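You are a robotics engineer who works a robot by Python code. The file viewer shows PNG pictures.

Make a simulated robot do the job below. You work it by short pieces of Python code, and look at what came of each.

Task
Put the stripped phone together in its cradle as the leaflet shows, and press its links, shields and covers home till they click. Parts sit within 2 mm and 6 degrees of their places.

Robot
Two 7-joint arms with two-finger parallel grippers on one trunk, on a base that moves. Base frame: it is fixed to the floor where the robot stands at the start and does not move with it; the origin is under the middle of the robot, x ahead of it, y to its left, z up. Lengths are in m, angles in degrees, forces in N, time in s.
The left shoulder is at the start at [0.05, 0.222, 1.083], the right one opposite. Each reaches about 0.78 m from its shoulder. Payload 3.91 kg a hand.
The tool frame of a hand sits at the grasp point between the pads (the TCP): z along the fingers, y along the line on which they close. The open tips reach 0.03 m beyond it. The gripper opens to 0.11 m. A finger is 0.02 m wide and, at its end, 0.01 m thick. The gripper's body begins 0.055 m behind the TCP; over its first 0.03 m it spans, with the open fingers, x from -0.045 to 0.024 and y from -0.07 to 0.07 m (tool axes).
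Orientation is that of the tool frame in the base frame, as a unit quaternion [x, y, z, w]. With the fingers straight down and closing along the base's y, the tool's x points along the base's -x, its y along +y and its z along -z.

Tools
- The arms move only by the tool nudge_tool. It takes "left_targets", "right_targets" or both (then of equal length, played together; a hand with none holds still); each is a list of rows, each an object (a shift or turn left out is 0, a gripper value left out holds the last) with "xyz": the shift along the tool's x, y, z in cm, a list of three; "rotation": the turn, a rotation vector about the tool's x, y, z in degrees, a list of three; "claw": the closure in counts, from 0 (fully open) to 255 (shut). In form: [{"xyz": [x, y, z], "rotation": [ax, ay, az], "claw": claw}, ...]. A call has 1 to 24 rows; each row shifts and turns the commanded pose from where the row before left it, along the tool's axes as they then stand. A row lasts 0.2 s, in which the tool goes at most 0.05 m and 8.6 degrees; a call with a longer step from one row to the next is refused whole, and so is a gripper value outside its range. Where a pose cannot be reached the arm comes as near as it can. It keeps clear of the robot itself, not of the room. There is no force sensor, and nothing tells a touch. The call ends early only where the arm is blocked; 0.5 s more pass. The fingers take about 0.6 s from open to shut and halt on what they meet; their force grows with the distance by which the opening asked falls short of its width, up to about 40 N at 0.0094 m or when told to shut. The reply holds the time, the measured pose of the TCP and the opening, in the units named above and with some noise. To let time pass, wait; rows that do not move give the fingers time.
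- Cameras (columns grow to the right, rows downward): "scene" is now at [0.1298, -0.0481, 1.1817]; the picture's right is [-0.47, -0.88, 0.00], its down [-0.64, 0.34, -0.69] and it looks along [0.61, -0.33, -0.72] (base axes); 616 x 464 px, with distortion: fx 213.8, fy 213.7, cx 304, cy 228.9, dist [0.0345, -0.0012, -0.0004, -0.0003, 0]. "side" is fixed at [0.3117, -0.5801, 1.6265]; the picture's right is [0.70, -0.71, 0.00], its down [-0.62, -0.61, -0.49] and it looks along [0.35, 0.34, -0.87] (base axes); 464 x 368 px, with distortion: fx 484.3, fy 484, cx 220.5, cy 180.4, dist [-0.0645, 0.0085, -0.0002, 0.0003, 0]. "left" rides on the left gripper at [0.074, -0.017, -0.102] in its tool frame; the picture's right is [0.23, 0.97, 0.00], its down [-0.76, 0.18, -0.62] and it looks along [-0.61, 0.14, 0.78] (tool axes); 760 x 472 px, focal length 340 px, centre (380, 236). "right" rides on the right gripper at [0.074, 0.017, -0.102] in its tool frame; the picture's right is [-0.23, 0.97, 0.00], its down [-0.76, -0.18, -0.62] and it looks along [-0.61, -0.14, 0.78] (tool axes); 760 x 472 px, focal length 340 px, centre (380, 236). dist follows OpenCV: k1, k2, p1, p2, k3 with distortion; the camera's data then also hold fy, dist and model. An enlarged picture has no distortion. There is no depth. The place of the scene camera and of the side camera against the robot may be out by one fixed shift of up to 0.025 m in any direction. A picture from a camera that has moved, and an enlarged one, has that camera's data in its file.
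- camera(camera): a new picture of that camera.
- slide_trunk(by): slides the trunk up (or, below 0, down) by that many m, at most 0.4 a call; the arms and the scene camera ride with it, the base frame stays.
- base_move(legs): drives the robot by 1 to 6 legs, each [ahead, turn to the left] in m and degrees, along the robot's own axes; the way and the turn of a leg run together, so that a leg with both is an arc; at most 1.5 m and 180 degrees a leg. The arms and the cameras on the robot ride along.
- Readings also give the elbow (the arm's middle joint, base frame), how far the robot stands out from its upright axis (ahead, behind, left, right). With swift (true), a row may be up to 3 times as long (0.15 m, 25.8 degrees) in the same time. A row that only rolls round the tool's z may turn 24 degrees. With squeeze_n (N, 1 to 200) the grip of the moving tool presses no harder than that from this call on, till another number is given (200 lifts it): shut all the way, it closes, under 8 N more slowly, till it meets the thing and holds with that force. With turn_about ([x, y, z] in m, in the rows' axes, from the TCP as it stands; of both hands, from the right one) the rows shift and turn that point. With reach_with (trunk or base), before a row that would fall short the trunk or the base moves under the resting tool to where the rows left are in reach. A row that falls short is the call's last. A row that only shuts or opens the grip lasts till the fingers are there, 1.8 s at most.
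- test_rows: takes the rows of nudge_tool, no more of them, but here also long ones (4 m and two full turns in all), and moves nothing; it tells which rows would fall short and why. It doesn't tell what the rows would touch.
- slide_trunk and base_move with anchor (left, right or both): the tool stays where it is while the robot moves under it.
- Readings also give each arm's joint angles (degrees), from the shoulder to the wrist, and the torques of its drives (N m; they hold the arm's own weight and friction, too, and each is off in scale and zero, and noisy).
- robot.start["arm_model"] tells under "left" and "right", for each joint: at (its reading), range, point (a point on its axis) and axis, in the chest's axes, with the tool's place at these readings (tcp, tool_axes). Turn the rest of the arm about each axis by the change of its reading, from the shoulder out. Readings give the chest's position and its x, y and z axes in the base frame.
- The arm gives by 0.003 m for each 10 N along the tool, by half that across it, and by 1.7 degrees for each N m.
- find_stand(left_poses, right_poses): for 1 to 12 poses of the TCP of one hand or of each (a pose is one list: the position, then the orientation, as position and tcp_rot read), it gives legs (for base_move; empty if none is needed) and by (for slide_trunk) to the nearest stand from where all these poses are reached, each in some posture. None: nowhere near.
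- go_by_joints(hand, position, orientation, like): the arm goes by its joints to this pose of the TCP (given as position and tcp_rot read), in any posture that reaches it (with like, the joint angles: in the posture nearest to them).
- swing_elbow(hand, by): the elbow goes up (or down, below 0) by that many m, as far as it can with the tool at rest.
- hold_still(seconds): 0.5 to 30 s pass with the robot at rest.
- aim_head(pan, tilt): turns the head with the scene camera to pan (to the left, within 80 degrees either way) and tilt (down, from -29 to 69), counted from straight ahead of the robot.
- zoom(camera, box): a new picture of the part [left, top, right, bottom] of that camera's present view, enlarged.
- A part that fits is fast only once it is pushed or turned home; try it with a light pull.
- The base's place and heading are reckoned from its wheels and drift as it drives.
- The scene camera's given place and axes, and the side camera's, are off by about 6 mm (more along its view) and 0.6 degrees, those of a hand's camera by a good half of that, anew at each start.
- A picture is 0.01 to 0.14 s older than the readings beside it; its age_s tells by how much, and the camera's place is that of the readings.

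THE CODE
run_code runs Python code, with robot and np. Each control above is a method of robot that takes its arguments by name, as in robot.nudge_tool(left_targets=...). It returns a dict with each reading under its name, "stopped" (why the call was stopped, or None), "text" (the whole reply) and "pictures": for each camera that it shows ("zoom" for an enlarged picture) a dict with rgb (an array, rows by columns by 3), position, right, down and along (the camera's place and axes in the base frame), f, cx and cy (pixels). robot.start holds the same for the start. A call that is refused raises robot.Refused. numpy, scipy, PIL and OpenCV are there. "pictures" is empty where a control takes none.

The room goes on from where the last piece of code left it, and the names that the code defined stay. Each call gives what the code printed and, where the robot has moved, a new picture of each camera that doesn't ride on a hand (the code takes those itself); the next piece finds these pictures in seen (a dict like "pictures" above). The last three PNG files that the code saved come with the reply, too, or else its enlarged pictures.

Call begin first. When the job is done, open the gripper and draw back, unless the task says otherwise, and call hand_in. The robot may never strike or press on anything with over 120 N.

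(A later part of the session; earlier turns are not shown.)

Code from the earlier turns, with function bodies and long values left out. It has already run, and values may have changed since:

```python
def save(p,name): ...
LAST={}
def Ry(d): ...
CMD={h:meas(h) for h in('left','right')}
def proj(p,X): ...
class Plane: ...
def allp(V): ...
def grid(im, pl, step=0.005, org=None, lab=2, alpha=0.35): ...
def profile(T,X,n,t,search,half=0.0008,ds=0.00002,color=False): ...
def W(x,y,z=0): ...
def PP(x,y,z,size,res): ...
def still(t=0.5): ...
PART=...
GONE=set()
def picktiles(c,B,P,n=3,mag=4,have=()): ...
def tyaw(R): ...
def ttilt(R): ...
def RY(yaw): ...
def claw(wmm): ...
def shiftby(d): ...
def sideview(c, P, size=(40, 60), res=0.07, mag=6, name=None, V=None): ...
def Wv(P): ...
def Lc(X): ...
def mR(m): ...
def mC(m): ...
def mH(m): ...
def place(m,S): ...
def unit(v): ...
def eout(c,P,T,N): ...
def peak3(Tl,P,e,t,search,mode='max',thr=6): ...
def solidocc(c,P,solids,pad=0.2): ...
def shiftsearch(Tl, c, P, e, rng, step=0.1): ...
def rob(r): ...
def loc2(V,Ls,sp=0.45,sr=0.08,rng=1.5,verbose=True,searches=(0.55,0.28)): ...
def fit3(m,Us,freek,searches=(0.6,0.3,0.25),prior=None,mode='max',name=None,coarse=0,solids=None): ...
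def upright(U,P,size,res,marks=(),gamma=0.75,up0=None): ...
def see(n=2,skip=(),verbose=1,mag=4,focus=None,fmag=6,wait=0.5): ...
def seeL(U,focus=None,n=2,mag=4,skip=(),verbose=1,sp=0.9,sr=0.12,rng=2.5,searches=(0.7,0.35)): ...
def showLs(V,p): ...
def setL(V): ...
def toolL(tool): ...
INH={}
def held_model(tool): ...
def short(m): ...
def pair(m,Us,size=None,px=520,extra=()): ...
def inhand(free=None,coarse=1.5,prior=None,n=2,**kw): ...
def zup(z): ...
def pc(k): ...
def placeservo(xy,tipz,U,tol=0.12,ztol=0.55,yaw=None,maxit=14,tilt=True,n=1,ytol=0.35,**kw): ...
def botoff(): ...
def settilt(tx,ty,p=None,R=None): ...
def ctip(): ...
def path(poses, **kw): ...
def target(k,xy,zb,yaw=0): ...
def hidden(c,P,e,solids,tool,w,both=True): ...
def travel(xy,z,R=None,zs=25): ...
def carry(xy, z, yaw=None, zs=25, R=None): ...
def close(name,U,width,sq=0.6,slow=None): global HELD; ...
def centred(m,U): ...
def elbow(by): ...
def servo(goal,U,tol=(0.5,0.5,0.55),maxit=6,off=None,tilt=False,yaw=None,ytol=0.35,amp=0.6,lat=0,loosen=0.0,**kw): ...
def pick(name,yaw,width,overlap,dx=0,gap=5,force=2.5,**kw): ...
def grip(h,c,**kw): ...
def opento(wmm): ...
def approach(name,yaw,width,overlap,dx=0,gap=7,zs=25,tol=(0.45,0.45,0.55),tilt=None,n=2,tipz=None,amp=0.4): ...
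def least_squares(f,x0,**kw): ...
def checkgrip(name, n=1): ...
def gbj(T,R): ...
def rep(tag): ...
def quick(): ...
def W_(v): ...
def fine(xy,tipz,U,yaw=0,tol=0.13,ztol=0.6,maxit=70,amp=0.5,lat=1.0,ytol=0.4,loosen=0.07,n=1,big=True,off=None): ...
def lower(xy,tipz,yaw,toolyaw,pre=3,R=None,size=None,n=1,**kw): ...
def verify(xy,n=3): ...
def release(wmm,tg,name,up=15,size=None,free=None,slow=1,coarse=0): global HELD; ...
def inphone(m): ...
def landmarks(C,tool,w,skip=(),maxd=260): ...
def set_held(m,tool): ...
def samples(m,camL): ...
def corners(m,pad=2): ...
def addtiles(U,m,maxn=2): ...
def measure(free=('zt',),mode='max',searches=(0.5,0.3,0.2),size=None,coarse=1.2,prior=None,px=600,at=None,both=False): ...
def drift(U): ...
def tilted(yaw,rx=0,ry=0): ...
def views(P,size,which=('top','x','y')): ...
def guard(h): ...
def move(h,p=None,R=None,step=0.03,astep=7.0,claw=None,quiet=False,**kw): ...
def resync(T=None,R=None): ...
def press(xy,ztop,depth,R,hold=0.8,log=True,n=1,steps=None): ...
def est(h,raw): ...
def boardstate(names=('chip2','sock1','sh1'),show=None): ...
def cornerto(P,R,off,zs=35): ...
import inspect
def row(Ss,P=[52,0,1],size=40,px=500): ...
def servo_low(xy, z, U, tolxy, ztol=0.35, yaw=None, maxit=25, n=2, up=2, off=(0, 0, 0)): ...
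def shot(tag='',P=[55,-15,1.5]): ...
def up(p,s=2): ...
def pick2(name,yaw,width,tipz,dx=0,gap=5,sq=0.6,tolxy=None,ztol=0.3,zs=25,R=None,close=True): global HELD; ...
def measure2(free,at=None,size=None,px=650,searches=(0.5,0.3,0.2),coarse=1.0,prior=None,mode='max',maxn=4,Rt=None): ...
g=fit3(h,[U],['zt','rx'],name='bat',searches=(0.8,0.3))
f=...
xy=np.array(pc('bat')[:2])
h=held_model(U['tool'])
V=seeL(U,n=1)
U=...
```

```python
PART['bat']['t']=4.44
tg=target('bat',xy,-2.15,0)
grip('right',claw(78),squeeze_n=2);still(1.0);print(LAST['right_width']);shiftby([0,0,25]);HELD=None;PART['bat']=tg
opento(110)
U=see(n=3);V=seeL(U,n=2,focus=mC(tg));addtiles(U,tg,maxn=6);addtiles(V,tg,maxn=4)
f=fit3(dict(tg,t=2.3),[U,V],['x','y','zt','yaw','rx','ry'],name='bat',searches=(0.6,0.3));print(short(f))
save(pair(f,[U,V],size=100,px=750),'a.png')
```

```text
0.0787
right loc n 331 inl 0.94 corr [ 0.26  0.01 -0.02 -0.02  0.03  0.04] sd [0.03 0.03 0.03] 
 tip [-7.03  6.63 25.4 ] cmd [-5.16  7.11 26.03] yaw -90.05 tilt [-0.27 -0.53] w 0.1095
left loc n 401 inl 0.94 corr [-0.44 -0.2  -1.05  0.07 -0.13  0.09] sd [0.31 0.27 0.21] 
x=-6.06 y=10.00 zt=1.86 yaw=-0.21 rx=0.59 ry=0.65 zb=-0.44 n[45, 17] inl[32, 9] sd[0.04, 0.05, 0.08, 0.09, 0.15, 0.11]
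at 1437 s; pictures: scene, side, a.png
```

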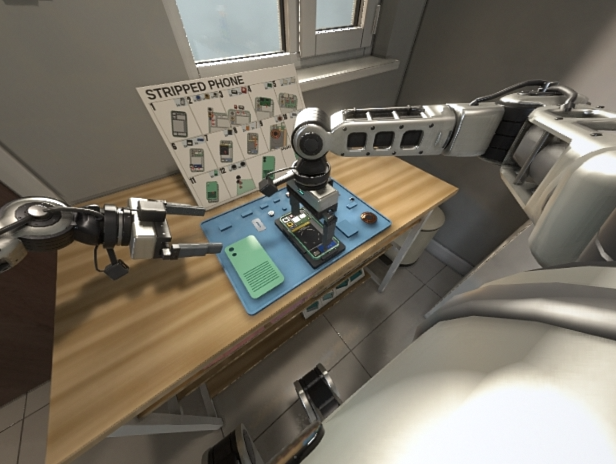

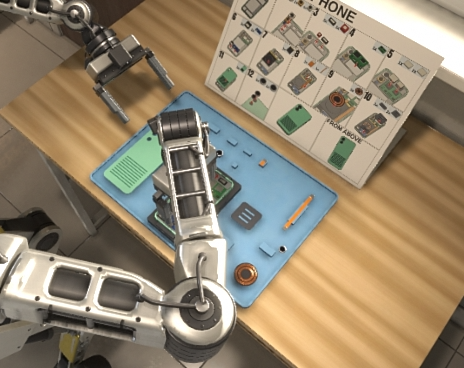

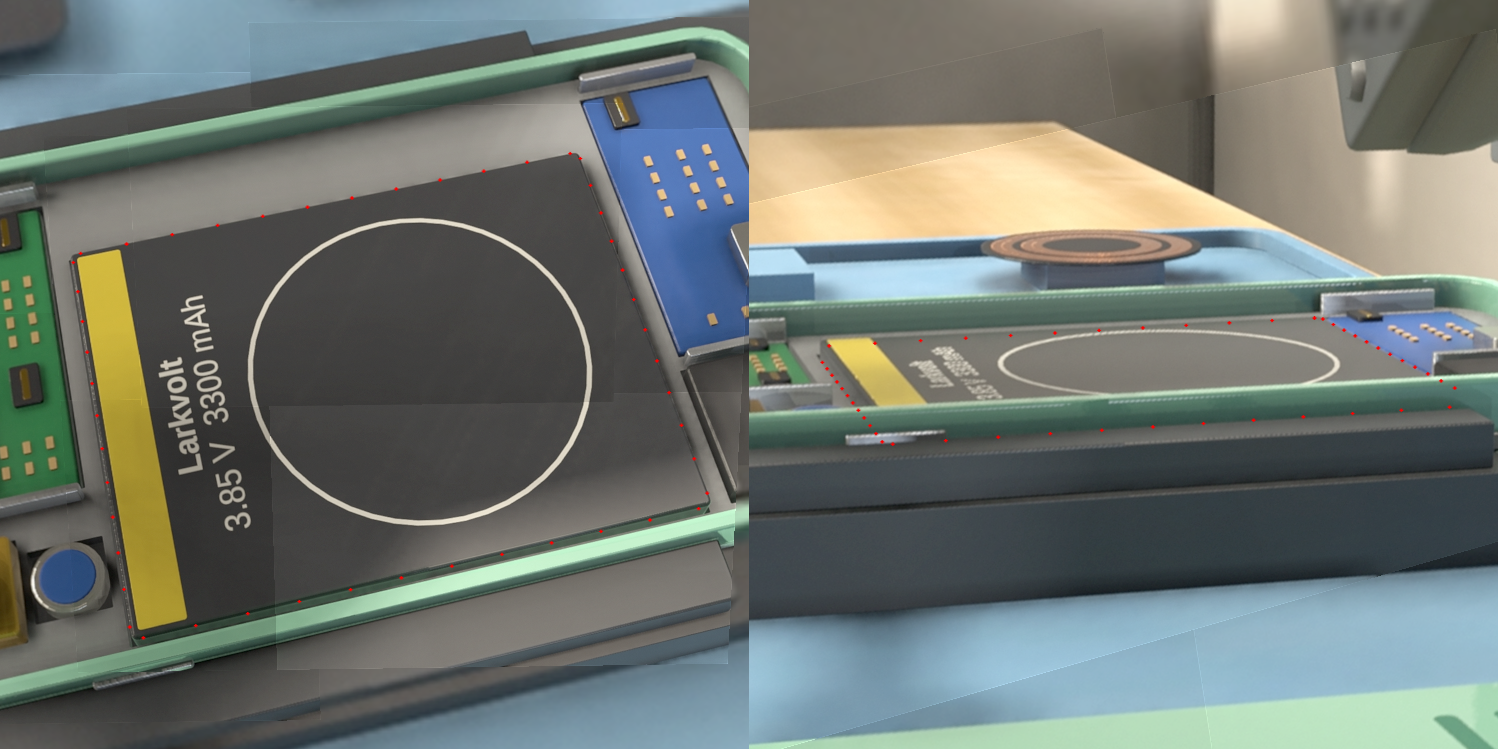

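```python
GONE.add('bat')
Us=[U]
for xy_,R_ in (((-6,10),RY(0)),((10,-2),RY(0)*Ry(24))):
    travel(xy_,35,R_,zs=35);u=see(n=3);addtiles(u,dict(x=-11.8,y=10.4,yaw=0,r=24,zt=2.2,t=0.1),maxn=4);Us.append(u)
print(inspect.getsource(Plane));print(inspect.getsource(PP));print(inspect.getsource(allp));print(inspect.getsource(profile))
```

```text
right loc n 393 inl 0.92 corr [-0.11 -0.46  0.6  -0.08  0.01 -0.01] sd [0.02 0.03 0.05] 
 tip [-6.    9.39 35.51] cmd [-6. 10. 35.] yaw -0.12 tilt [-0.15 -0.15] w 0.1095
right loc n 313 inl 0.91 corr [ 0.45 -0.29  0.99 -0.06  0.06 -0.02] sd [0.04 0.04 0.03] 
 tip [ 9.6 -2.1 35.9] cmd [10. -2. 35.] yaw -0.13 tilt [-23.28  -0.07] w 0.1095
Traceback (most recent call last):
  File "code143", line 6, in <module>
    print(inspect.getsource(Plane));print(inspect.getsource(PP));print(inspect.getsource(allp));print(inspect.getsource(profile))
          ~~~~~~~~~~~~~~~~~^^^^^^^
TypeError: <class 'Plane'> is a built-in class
at 1442 s; pictures: scene, side, 5361_zoom.png, 5362_zoom.png, 5363_zoom.png
```

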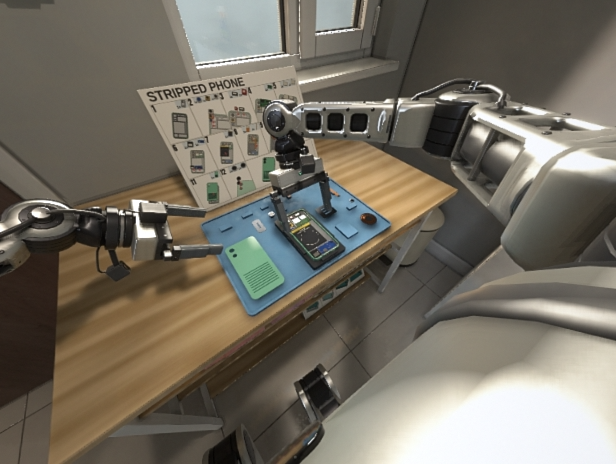

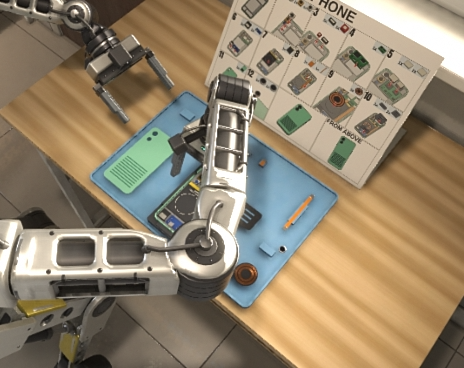

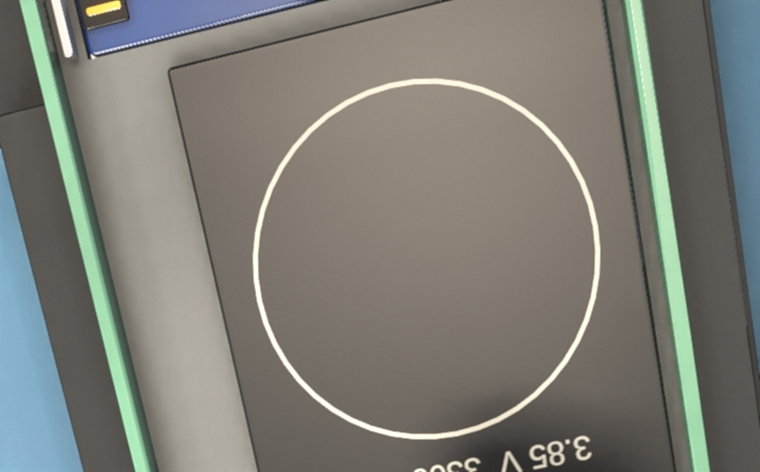

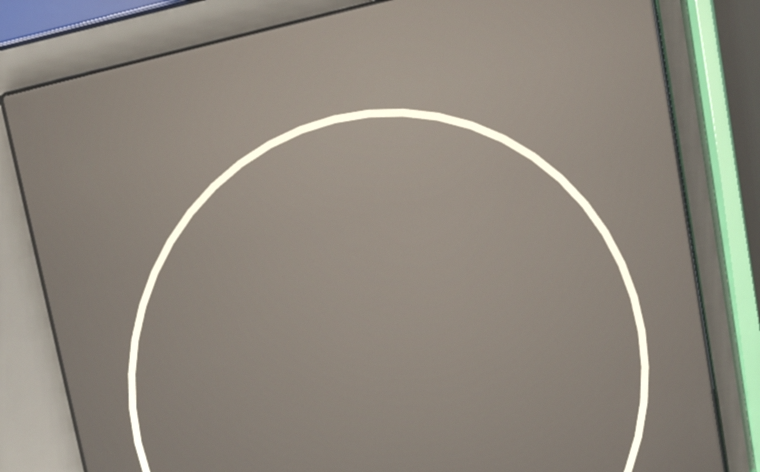

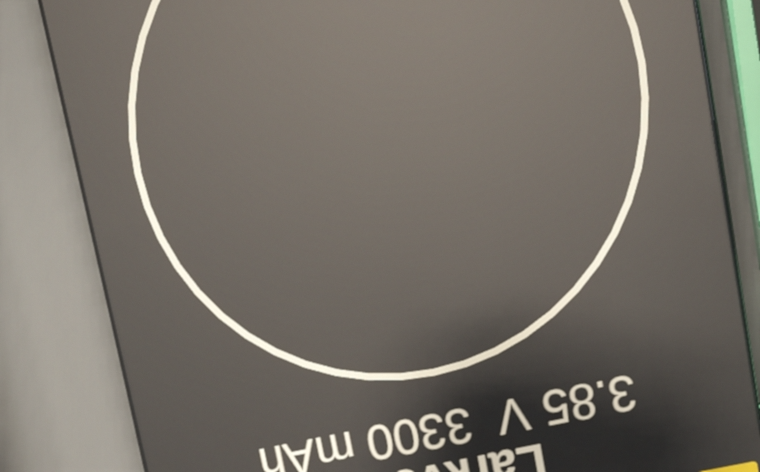

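```python
from scipy.ndimage import map_coordinates
def sample_gray(U,PL):
    # PL: (...,3) phone mm; best tile that holds all points
    X=Wv(PL.reshape(-1,3));best=None
    for t in sorted(U['T']+[U['B']],key=lambda t:-t['f']):
        uv=proj(t,X);H,Wd=t['rgb'].shape[:2]
        if (uv>1).all() and (uv[:,0]<Wd-2).all() and (uv[:,1]<H-2).all():
            return map_coordinates(t['rgb'].astype(float).mean(2),[uv[:,1],uv[:,0]],order=1).reshape(PL.shape[:-1])
obs=[]
for u in Us+[V]:
    c=Lc(u['B']['position'])
    for a in np.radians(np.arange(0,360,7.5)):
        if u is V and np.sin(a)>0.3: continue
        rr=np.linspace(20,24,81);PL=np.c_[-11.8+rr*np.cos(a),10.4+rr*np.sin(a),np.full(81,2.2)];g=sample_gray(u,PL)
        if g is None: continue
        g=np.clip(g-np.median(g)-0.4*(g.max()-np.median(g)),0,None)
        if g.max()<20: continue
        obs.append((c,(PL*g[:,None]).sum(0)/g.sum()))
C=np.array([o[0] for o in obs]);X=np.array([o[1] for o in obs])
def res(x):
    n=np.array([x[4],x[5],1]);d=X-C;s=((x[:3]-C)@n)/(d@n);P=C+d*s[:,None];return np.linalg.norm(P-x[:3],axis=1)-x[3]
s=least_squares(res,[-11.8,10.4,2.2,22,0,0],loss='soft_l1',f_scale=0.1);print(s.x.round(3),len(obs),np.abs(res(s.x)).mean())
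CIRC=s.x[:3].copy()
p=PP(4.3,4.4,1.5,[160,82],0.16);save(grid(p.warp(allp(Us[2])),p,0.005,W(0,0),2,0.12),'a.png')
```

```text
[-12.133  10.384   2.221  22.454   0.001   0.   ] 171 0.0261634336996263
at 1442 s; pictures: a.png
```

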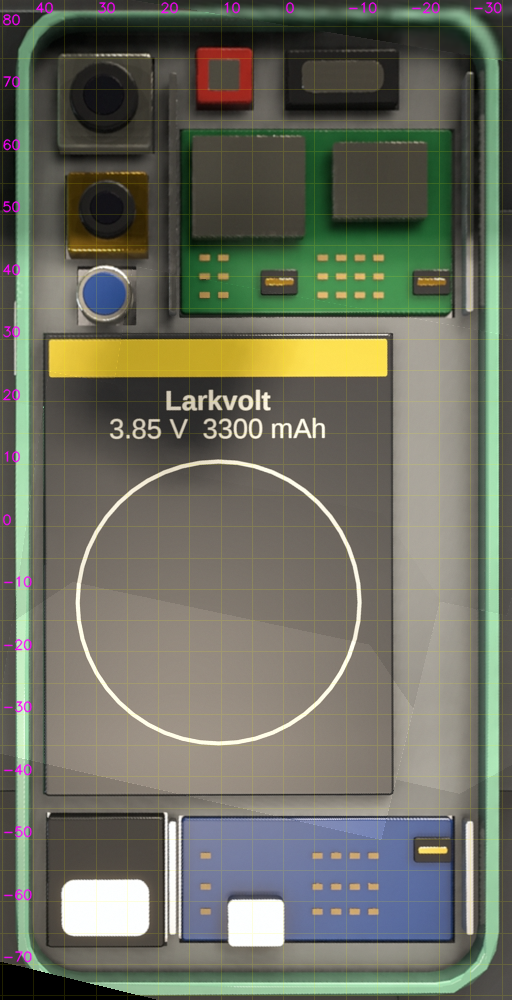

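```python
PART['bat'].update(x=-6.05,y=10.38,zt=2.2,t=2.2);GONE.discard('bat')
m=PART['link'];Us=[]
for xy_,z_,R_ in (((164,-40.5),8,RY(0)),((164,-40.5),8,RY(-90)),((164,-40.5),8,RY(90))):
    travel(xy_,z_,R_,zs=30);U=see(n=2,focus=mC(m));Us.append(U)
zup(30);V=seeL(U,focus=mC(m),n=1)
save(np.hstack([upright(u,mC(m),26,26/700)[:699,:699] for u in Us[:2]]),'a.png');save(np.hstack([upright(u,mC(m),26,26/700)[:699,:699] for u in [Us[2],V]]),'b.png')
```

```text
right loc n 87 inl 0.92 corr [-0.12  0.89  0.36  0.11 -0.   -0.04] sd [0.08 0.06 0.08] 
 tip [163.81 -39.61   8.47] cmd [164.  -40.5   8. ] yaw -0.16 tilt [-0.14  0.07] w 0.1095
right loc n 259 inl 0.98 corr [-0.64  0.23  0.6  -0.01  0.03  0.06] sd [0.06 0.07 0.11] 
 tip [162.94 -41.56   8.57] cmd [164.  -40.5   8. ] yaw -89.95 tilt [-0.1   0.13] w 0.1095
right loc n 140 inl 0.92 corr [ 0.19  0.51  0.08  0.    0.   -0.01] sd [0.06 0.09 0.14] 
 tip [163.72 -39.61   9.08] cmd [164.  -40.5   8. ] yaw 89.87 tilt [-0.07  0.04] w 0.1095
left loc n 332 inl 0.85 corr [-0.73 -0.39 -1.65 -0.02 -0.1   0.14] sd [0.38 0.24 0.23]
at 1459 s; pictures: scene, side, a.png, b.png
```

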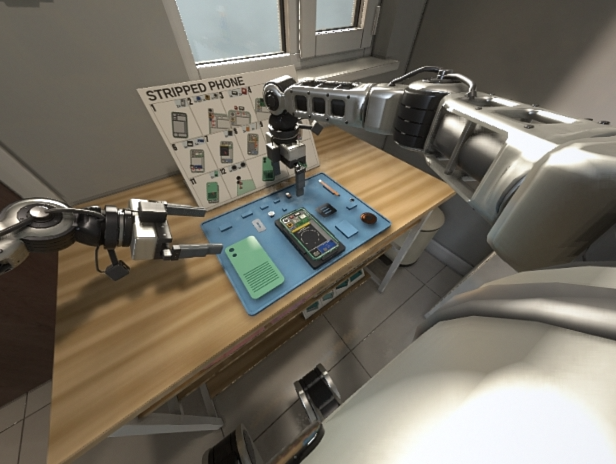

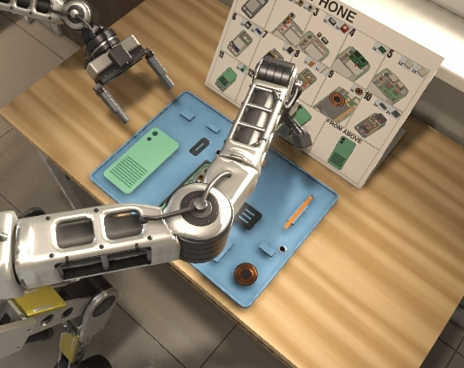

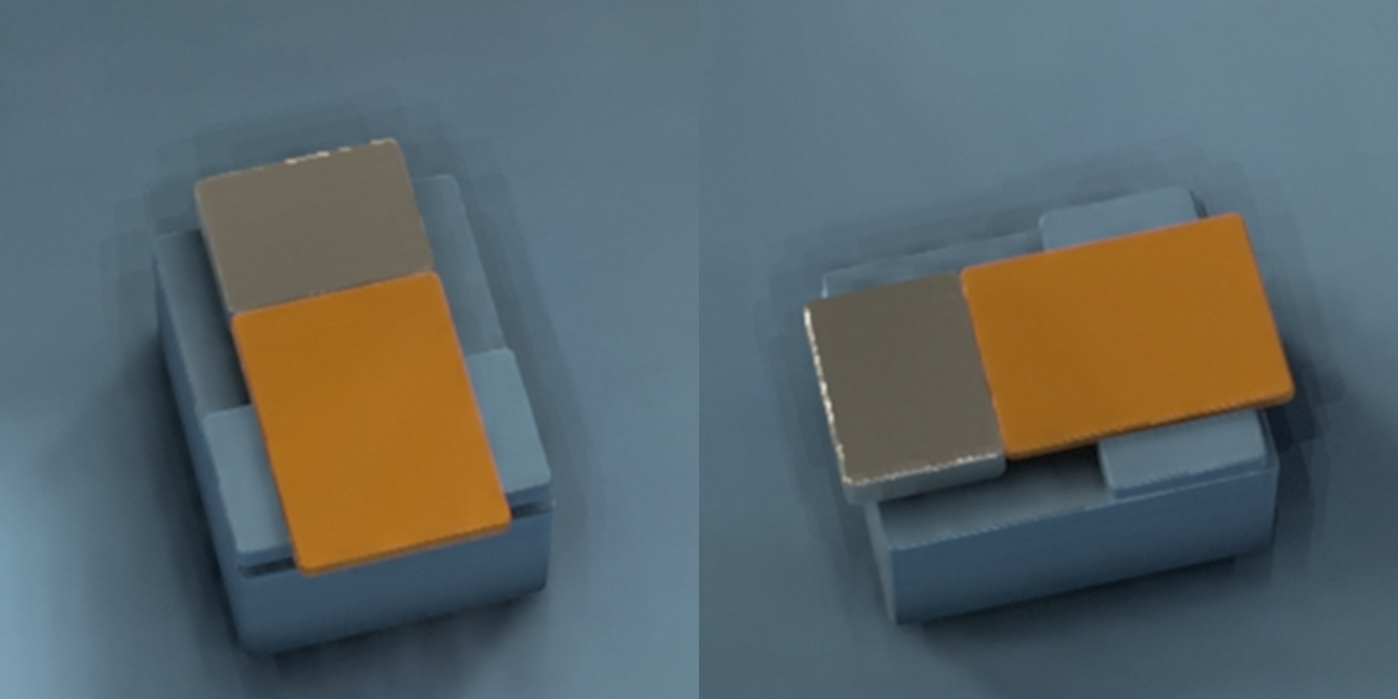

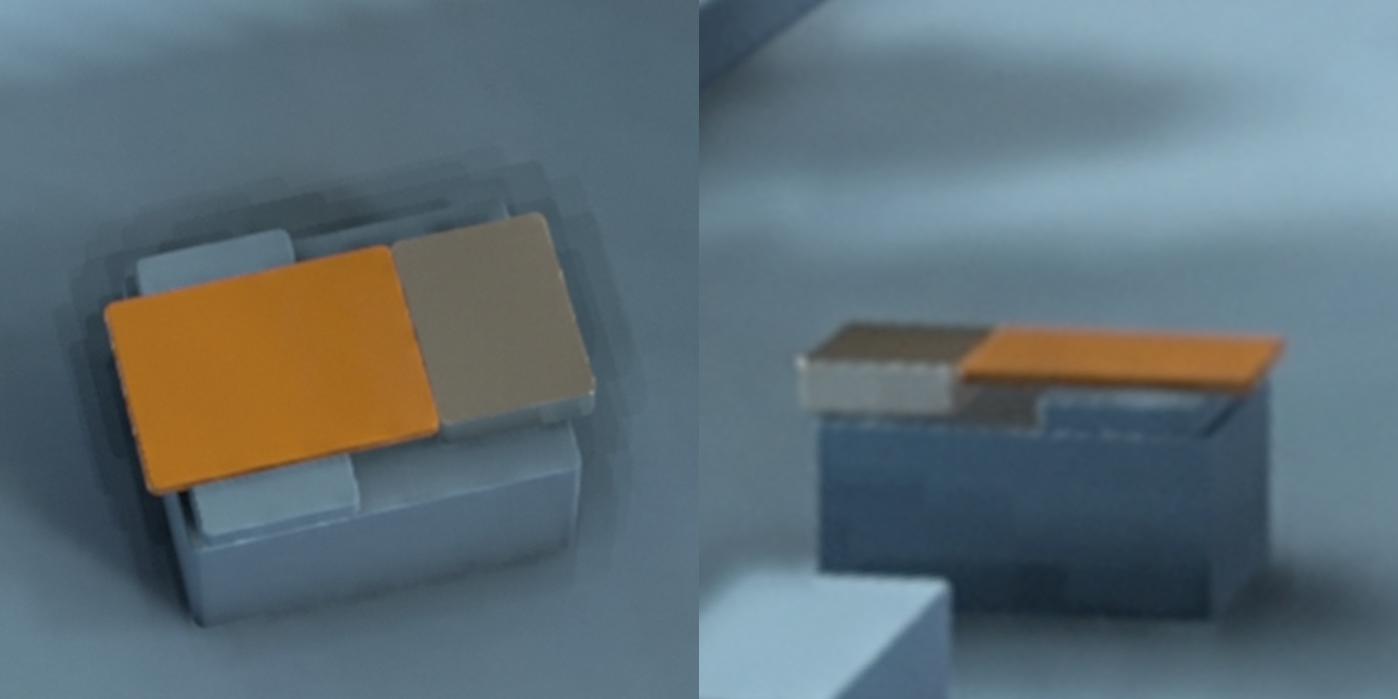

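```python
f=fit3(dict(PART['link'],t=0.5,b=0.1),Us,['x','y','zt','yaw','lx','ly'],name='link',searches=(0.5,0.3,0.2));print(short(f),f['lx'],f['ly'])
cn=fit3(dict(x=169.35,y=-40.48,yaw=0,lx=6,ly=8,zt=-8,t=1.8,b=0.1,cr=0.6),Us+[V],['x','y','zt','t'],solids=[],searches=(0.5,0.3,0.2));print(short(cn),cn['t'])
PART['link']=dict(f)
resync([160,-40,35],RY(0))
xy=np.array([173.0,f['y']]);opento(12.2)
travel(xy,0,RY(0));U=see(n=2)
U=servo([*xy,-5.5],U,tol=(0.7,0.7,0.8),yaw=0,n=2)
U=servo_low(xy,-9.8,U,(0.4,0.25),ztol=0.25,yaw=0,maxit=40)
save(pair(PART['link'],[U],px=700,size=30),'a.png')
```

```text
x=163.86 y=-40.48 zt=-7.92 yaw=0.29 zb=-8.42 n[22, 22, 22] inl[21, 14, 22] sd[0.03, 0.03, 0.06, 0.28, 0.07, 0.05] 16.941639738755985 7.940352629444468
x=169.38 y=-40.51 zt=-8.13 yaw=0.00 zb=-9.88 n[12, 15, 13, 13] inl[12, 15, 8, 13] sd[0.03, 0.04, 0.06, 0.09] 1.7461094780484403
resync [81.5, 37.7, -86.3, 63.3, 84.5, -85.6, 21.7] None
right loc n 62 inl 0.90 corr [-0.34  0.2   0.84 -0.    0.02  0.02] sd [0.1  0.06 0.11] 
 tip [173.03 -40.01   0.86] cmd [173.   -40.48   0.  ] yaw -0.02 tilt [ 0.09 -0.01] w 0.0125
  servo 1 ok err [ 0.17 -0.19 -0.27] yawerr 0.04 tip [172.83 -40.29  -5.23] tilt [ 0.1 -0. ] n 65 inl 0.95 sd [0.09 0.06 0.11] 
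  low 2 True err [-0.38 -0.04  0.14] yawerr 0.00 tip [173.38 -40.44  -9.94] tilt [0.2 0.5] inl 0.94 sd [0.09 0.06 0.1 ]
at 1469 s; pictures: scene, side, a.png
```

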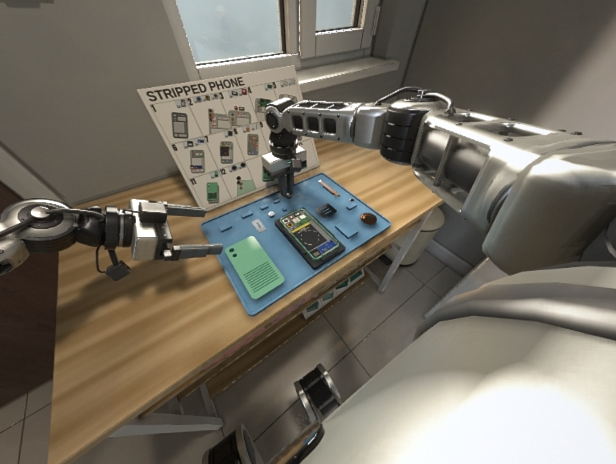

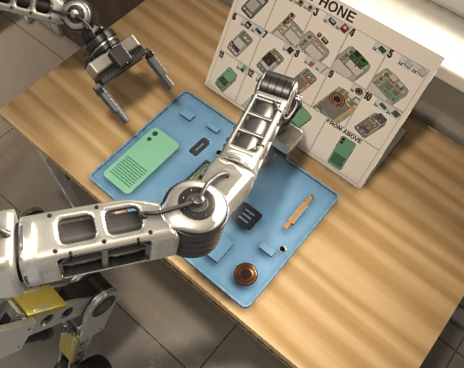

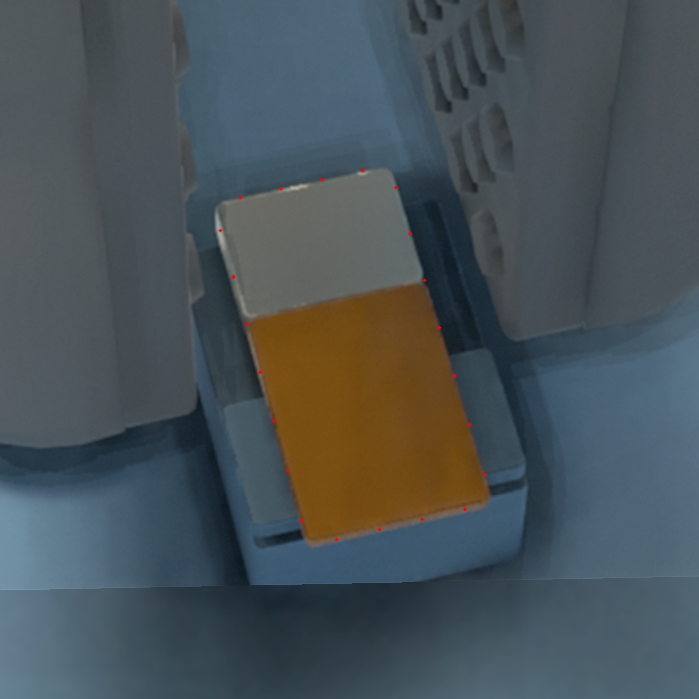

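```python
opento(7.3);still(0.7);print(LAST['right_width'])
HELD='link';set_held(centred(PART['link'],U),U['tool']);print(INH['off'])
U=see(n=2);a=pair(held_model(U['tool']),[U],px=600,size=28)
path([(ctip()+[0,0,3],CMD['right'][1],3)]);still(1.0)
U=see(n=2);b=pair(held_model(U['tool']),[U],px=600,size=28);print(LAST['right_width'])
save(np.hstack([a,b]),'a.png')
```

```text
0.0065
[ 9.5155 -0.05   -1.7946]
right loc n 46 inl 0.93 corr [-0.02 -0.03  0.38 -0.02 -0.    0.  ] sd [0.15 0.12 0.12] 
 tip [173.48 -40.28  -9.96] cmd [173.39 -40.72 -10.42] yaw 0.01 tilt [0.19 0.44] w 0.0065
right loc n 45 inl 0.98 corr [ 0.17  0.49  0.22  0.05 -0.02 -0.01] sd [0.15 0.12 0.12] 
 tip [173.41 -39.76  -7.41] cmd [173.39 -40.72  -7.42] yaw 0.01 tilt [0.19 0.4 ] w 0.0065
0.0065
at 1473 s; pictures: scene, side, a.png
```

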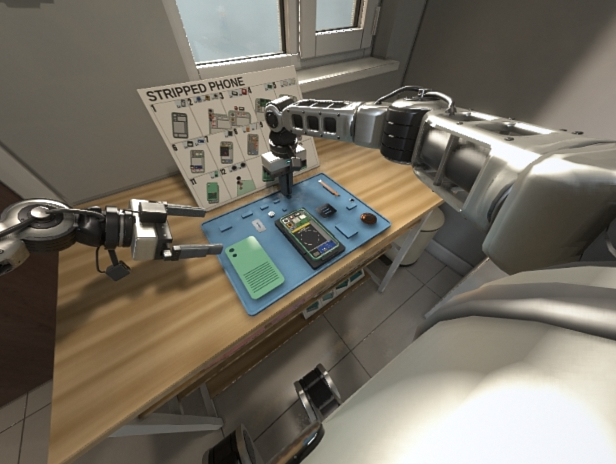

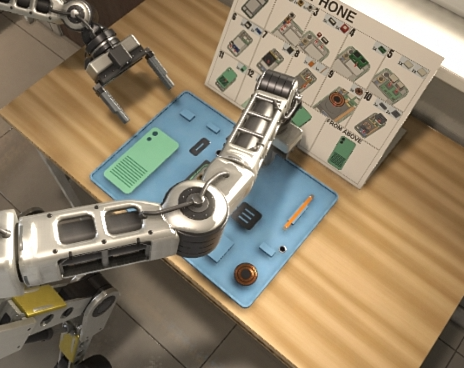

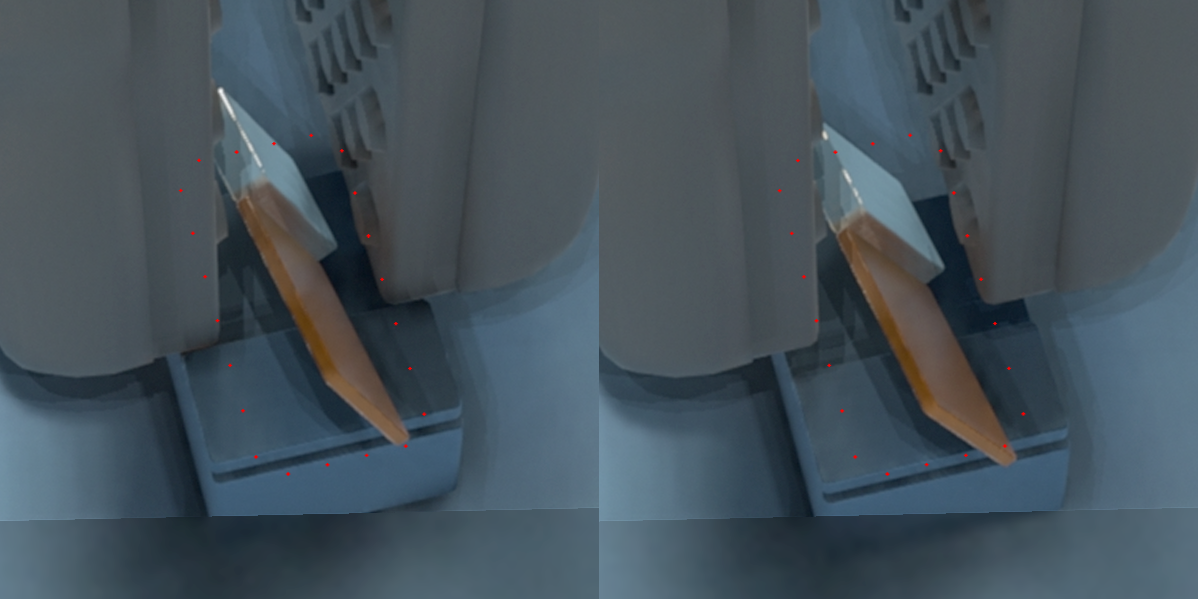

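```python
HELD=None;GONE.add('link')
grip('right',255,squeeze_n=1);still(1.5);print(LAST['right_width'])
U=see(n=2);t,R=toolL(U['tool'])
save(upright(U,np.array([164,-40.3,-6.]),28,28/800),'a.png')
```

```text
0.0009
right loc n 45 inl 0.96 corr [ 0.22  0.5   0.21  0.05 -0.02  0.  ] sd [0.15 0.12 0.12] 
 tip [173.46 -39.74  -7.42] cmd [173.39 -40.72  -7.42] yaw 0.03 tilt [0.19 0.4 ] w 0.0009
at 1476 s; pictures: scene, side, a.png
```

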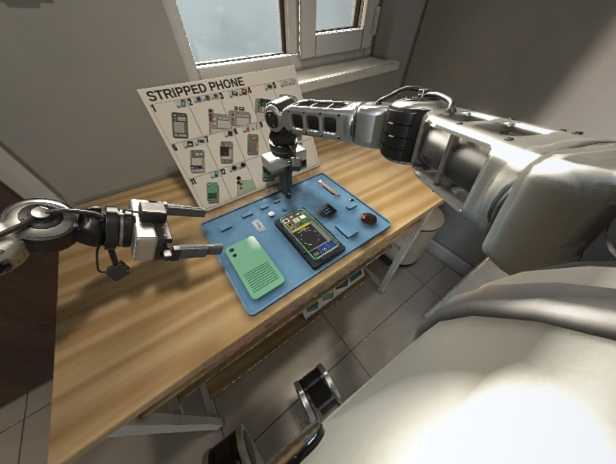

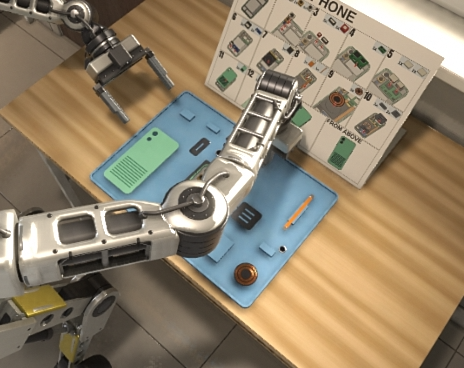

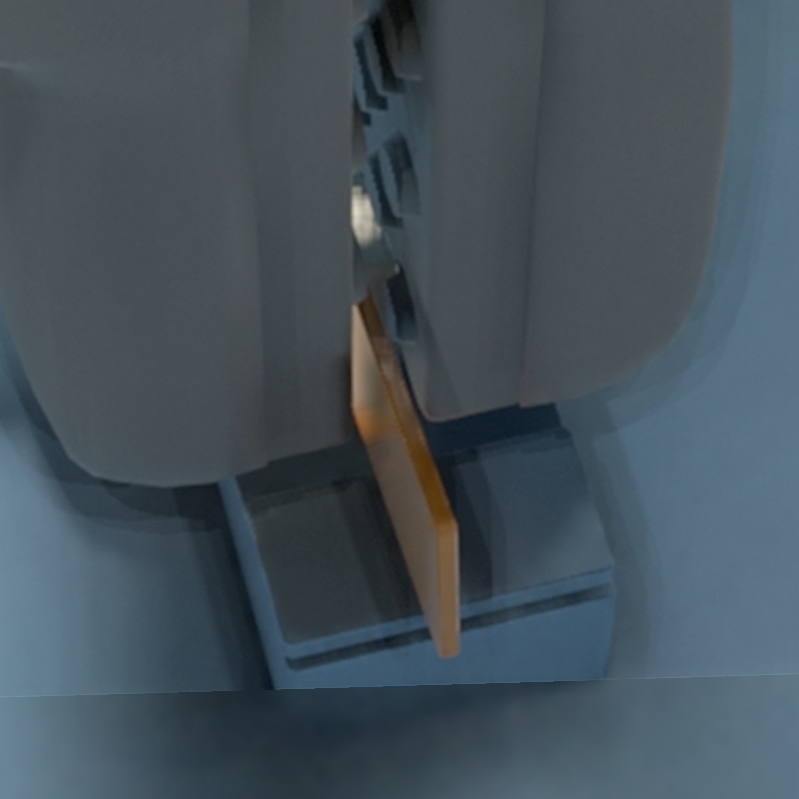

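```python
LINK=PART.pop('link')
grip('right',255,squeeze_n=1.5)
path([(ctip()+[0,0,8],CMD['right'][1],4)]);U=see(n=1,verbose=0);t,R=toolL(U['tool']);a=upright(U,t+[-9,0,1],28,28/600)[:599,:599]
travel((112,-58),22,RY(0));U=see(n=2);t,R=toolL(U['tool']);V=seeL(U,n=1,focus=t+[-9,0,1])
save(np.hstack([a,upright(V,t+[-9,0,1],28,28/600,marks=[(dict(x=t[0],y=t[1],yaw=0,lx=20,ly=0.01,zt=t[2]+0.01,t=0.01),(255,0,0))])[:599,:599]]),'a.png');print(LAST['right_width'])
```

```text
right loc n 164 inl 0.93 corr [-0.09  0.01  0.64  0.04 -0.04  0.05] sd [0.05 0.05 0.19] 
 tip [111.82 -59.02  22.8 ] cmd [112. -58.  22.] yaw 0.08 tilt [ 0.09 -0.02] w 0.0009
left loc n 282 inl 0.86 corr [-0.2  -0.76 -1.47  0.02 -0.07  0.05] sd [0.4  0.3  0.25] 
0.0009
at 1480 s; pictures: scene, side, a.png
```

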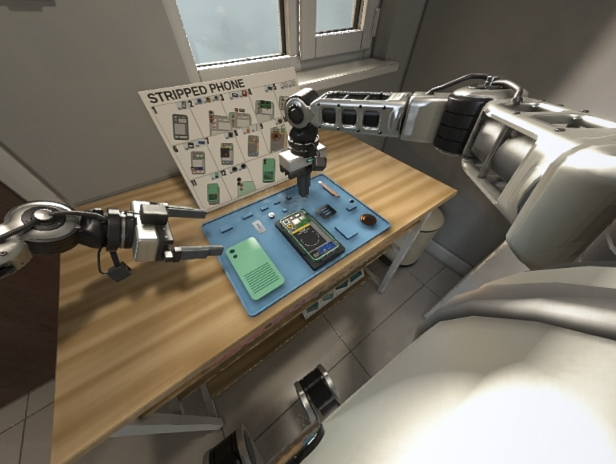

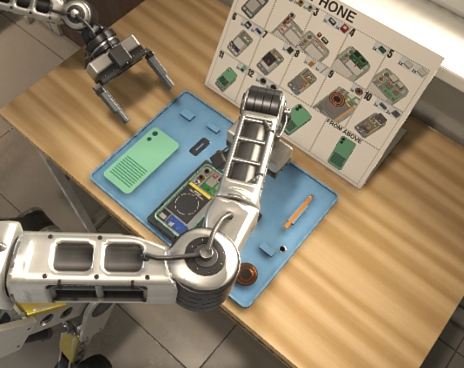

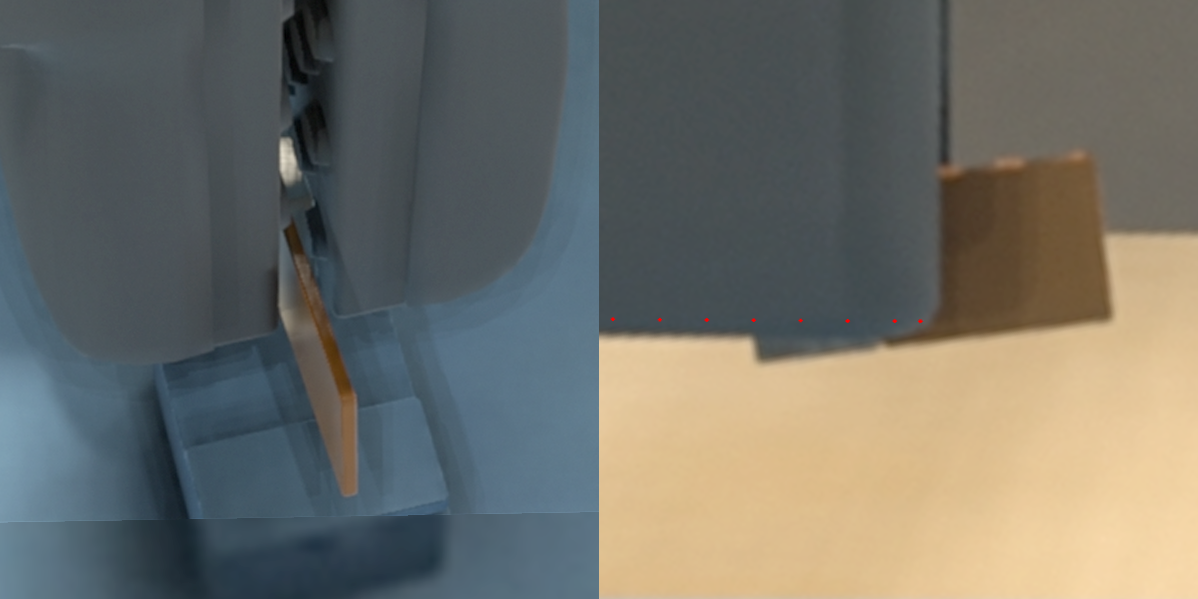

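```python
Rt=tilted(0,0,-7)
travel((118,-60),-6,Rt);U=see(n=2)
# link's bottom edge: tool point x=+2.8 (connector far corner), z=+1.9
OFL=np.array([2.8,0,1.9])
t,R=toolL(U['tool']);print((t+R@OFL).round(2),(t+R@np.array([19.6,0,-0.1])).round(2))
U=servo([115,-60,-14.5],U,tol=(1,1,0.7),off=OFL,n=2)
U=servo_low([115,-60],-16.6,U,(1,1),ztol=0.35,off=OFL,maxit=12)
grip('right',claw(5.2),squeeze_n=1);still(1.0);print(LAST['right_width'])
U=see(n=2);t,R=toolL(U['tool']);V=seeL(U,n=1,focus=t+[-9,0,1])
save(np.hstack([upright(U,t+[-9,0,1],28,28/600)[:599,:599],upright(V,t+[-9,0,1],28,28/600)[:599,:599]]),'a.png')
```

```text
right loc n 133 inl 0.95 corr [ 0.5  -0.46 -0.19 -0.05 -0.    0.09] sd [0.08 0.06 0.19] 
 tip [116.63 -60.01  -5.03] cmd [118. -60.  -6.] yaw 0.04 tilt [7.06 0.07] w 0.0009
[114.08 -60.01  -7.26] [ 97.16 -60.02  -7.35]
  servo 1 ok err [ 0.71  0.04 -0.12] yawerr 0.00 tip [116.84 -60.05 -12.15] tilt [7.  0.1] n 137 inl 0.96 sd [0.08 0.07 0.18] 
  low 1 True err [-0.57  0.08  0.1 ] yawerr 0.00 tip [118.13 -60.08 -14.48] tilt [6.8 0.1] inl 0.97 sd [0.09 0.07 0.17]
0.0044
right loc n 130 inl 0.97 corr [-0.25  0.18  0.99  0.07  0.01  0.09] sd [0.09 0.07 0.17] 
 tip [118.11 -60.08 -14.44] cmd [118.71 -59.96 -15.22] yaw 0.11 tilt [6.83 0.11] w 0.0044
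left loc n 332 inl 0.92 corr [-0.12 -0.62 -1.29  0.05 -0.08  0.03] sd [0.37 0.28 0.22]
at 1488 s; pictures: scene, side, a.png
```

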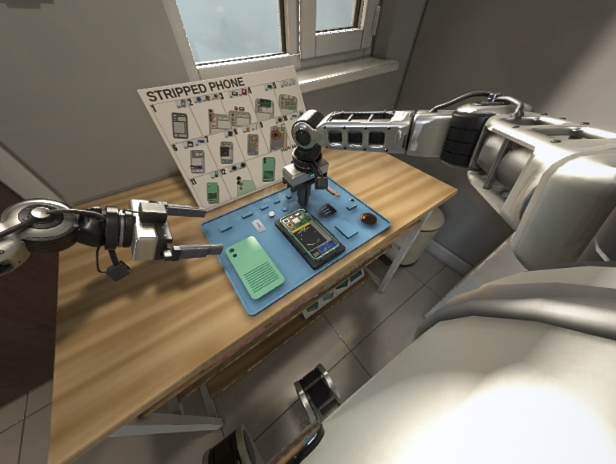

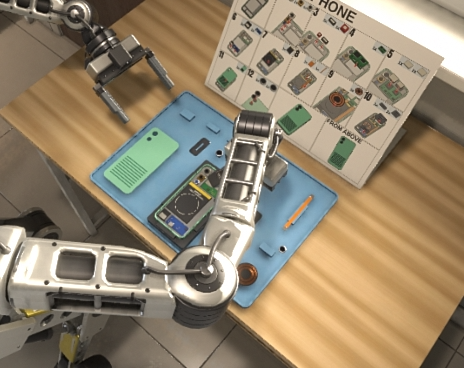

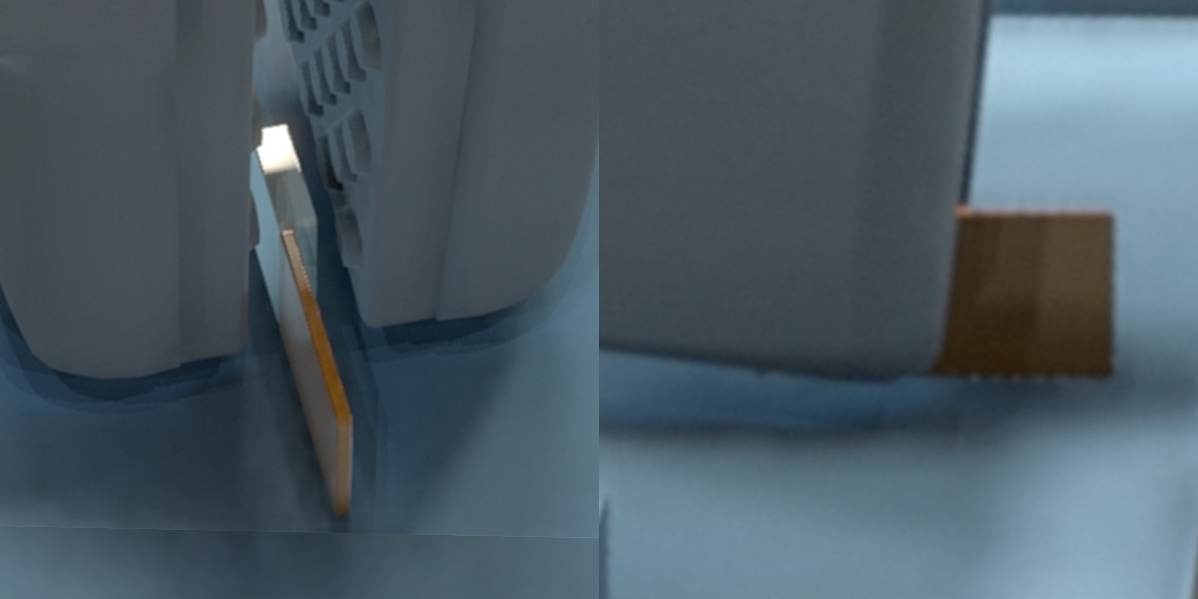

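```python
b=ctip()-U['tip']
path([(np.array([109,-60.08,-12.9])+b,RY(0),6)]);U=see(n=2)
ims=[]
def lk(P=[107,-62,-14]):
    U=see(n=1,verbose=0,focus=P);print(U['tip'].round(2));ims.append(upright(U,np.array(P,float),28,28/500)[:499,:499]);return U
lk()
path([(ctip()+[0,-3,0],CMD['right'][1],5)]);lk()
path([(ctip()+[0,-2,0],CMD['right'][1],4)]);lk()
save(np.hstack(ims),'a.png')
```

```text
right loc n 146 inl 0.93 corr [-0.32  0.04  0.05  0.04 -0.02  0.06] sd [0.07 0.05 0.17] 
 tip [109.06 -60.11 -13.9 ] cmd [109.6  -59.96 -13.68] yaw 0.08 tilt [0.09 0.08] w 0.0044
[109.07 -60.2  -14.12]
[109.63 -62.95 -13.59]
[108.57 -64.35 -13.59]
at 1494 s; pictures: scene, side, a.png
```

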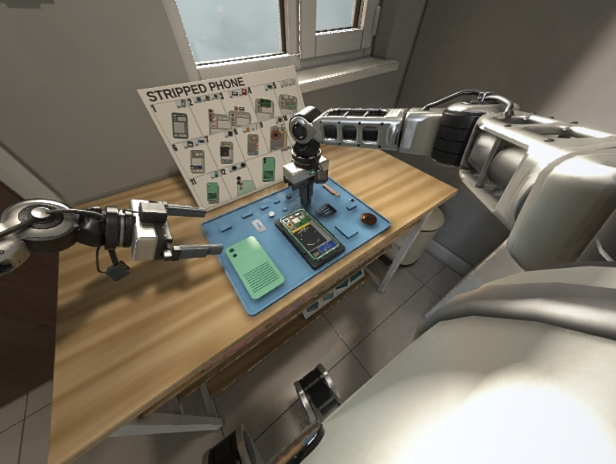

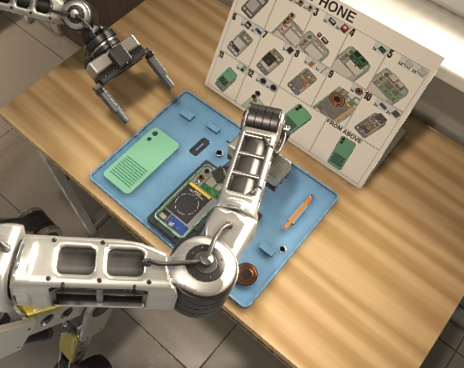

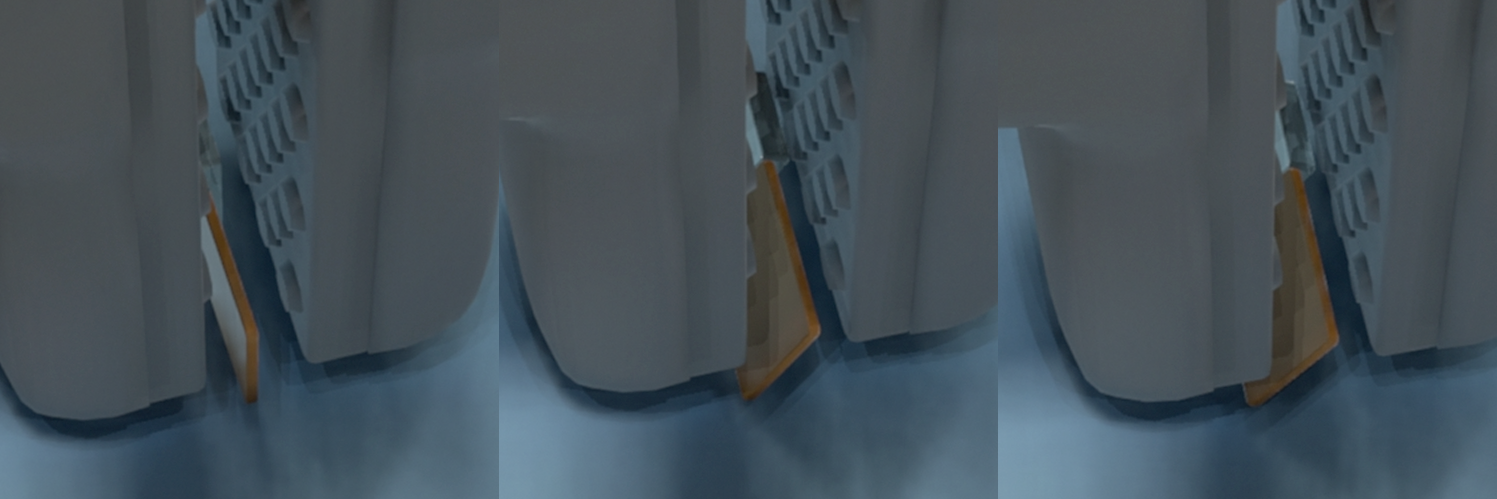

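```python
grip('right',claw(22),squeeze_n=1);still(1.0);ims=[];lk([107,-65,-15.5])
zup(10);opento(60)
PART['link']=dict(LINK,x=107.1,y=-65.5,zt=-15.3,yaw=0)
Us=[]
for R_ in (RY(0),RY(-90)):
    travel((107,-65.5),8,R_,zs=22);Us.append(see(n=2,focus=[107,-65.5,-15.5]))
f=fit3(PART['link'],Us,['x','y','zt','yaw','ry'],name='link',coarse=2.5,searches=(0.9,0.4,0.25),prior=dict(ry=6));print(short(f))
save(np.hstack(ims+[pair(f,Us,px=500,size=28)]),'a.png')
```

```text
[108.57 -64.34 -13.6 ]
right loc n 174 inl 0.96 corr [-0.29  0.15 -0.11  0.08 -0.07  0.05] sd [0.06 0.05 0.17] 
 tip [106.87 -65.17   6.92] cmd [107.  -65.5   8. ] yaw 0.10 tilt [0.25 0.13] w 0.0601
right loc n 190 inl 0.96 corr [ 0.03 -0.02  0.34 -0.01  0.1   0.04] sd [0.07 0.05 0.17] 
 tip [106.98 -65.78   7.95] cmd [107.  -65.5   8. ] yaw -89.87 tilt [-0.15 -0.03] w 0.0601
x=106.63 y=-65.84 zt=-15.40 yaw=-6.12 ry=-4.10 zb=-15.90 n[22, 22] inl[22, 18] sd[0.04, 0.03, 0.09, 0.35, 0.7]
at 1504 s; pictures: scene, side, a.png
```

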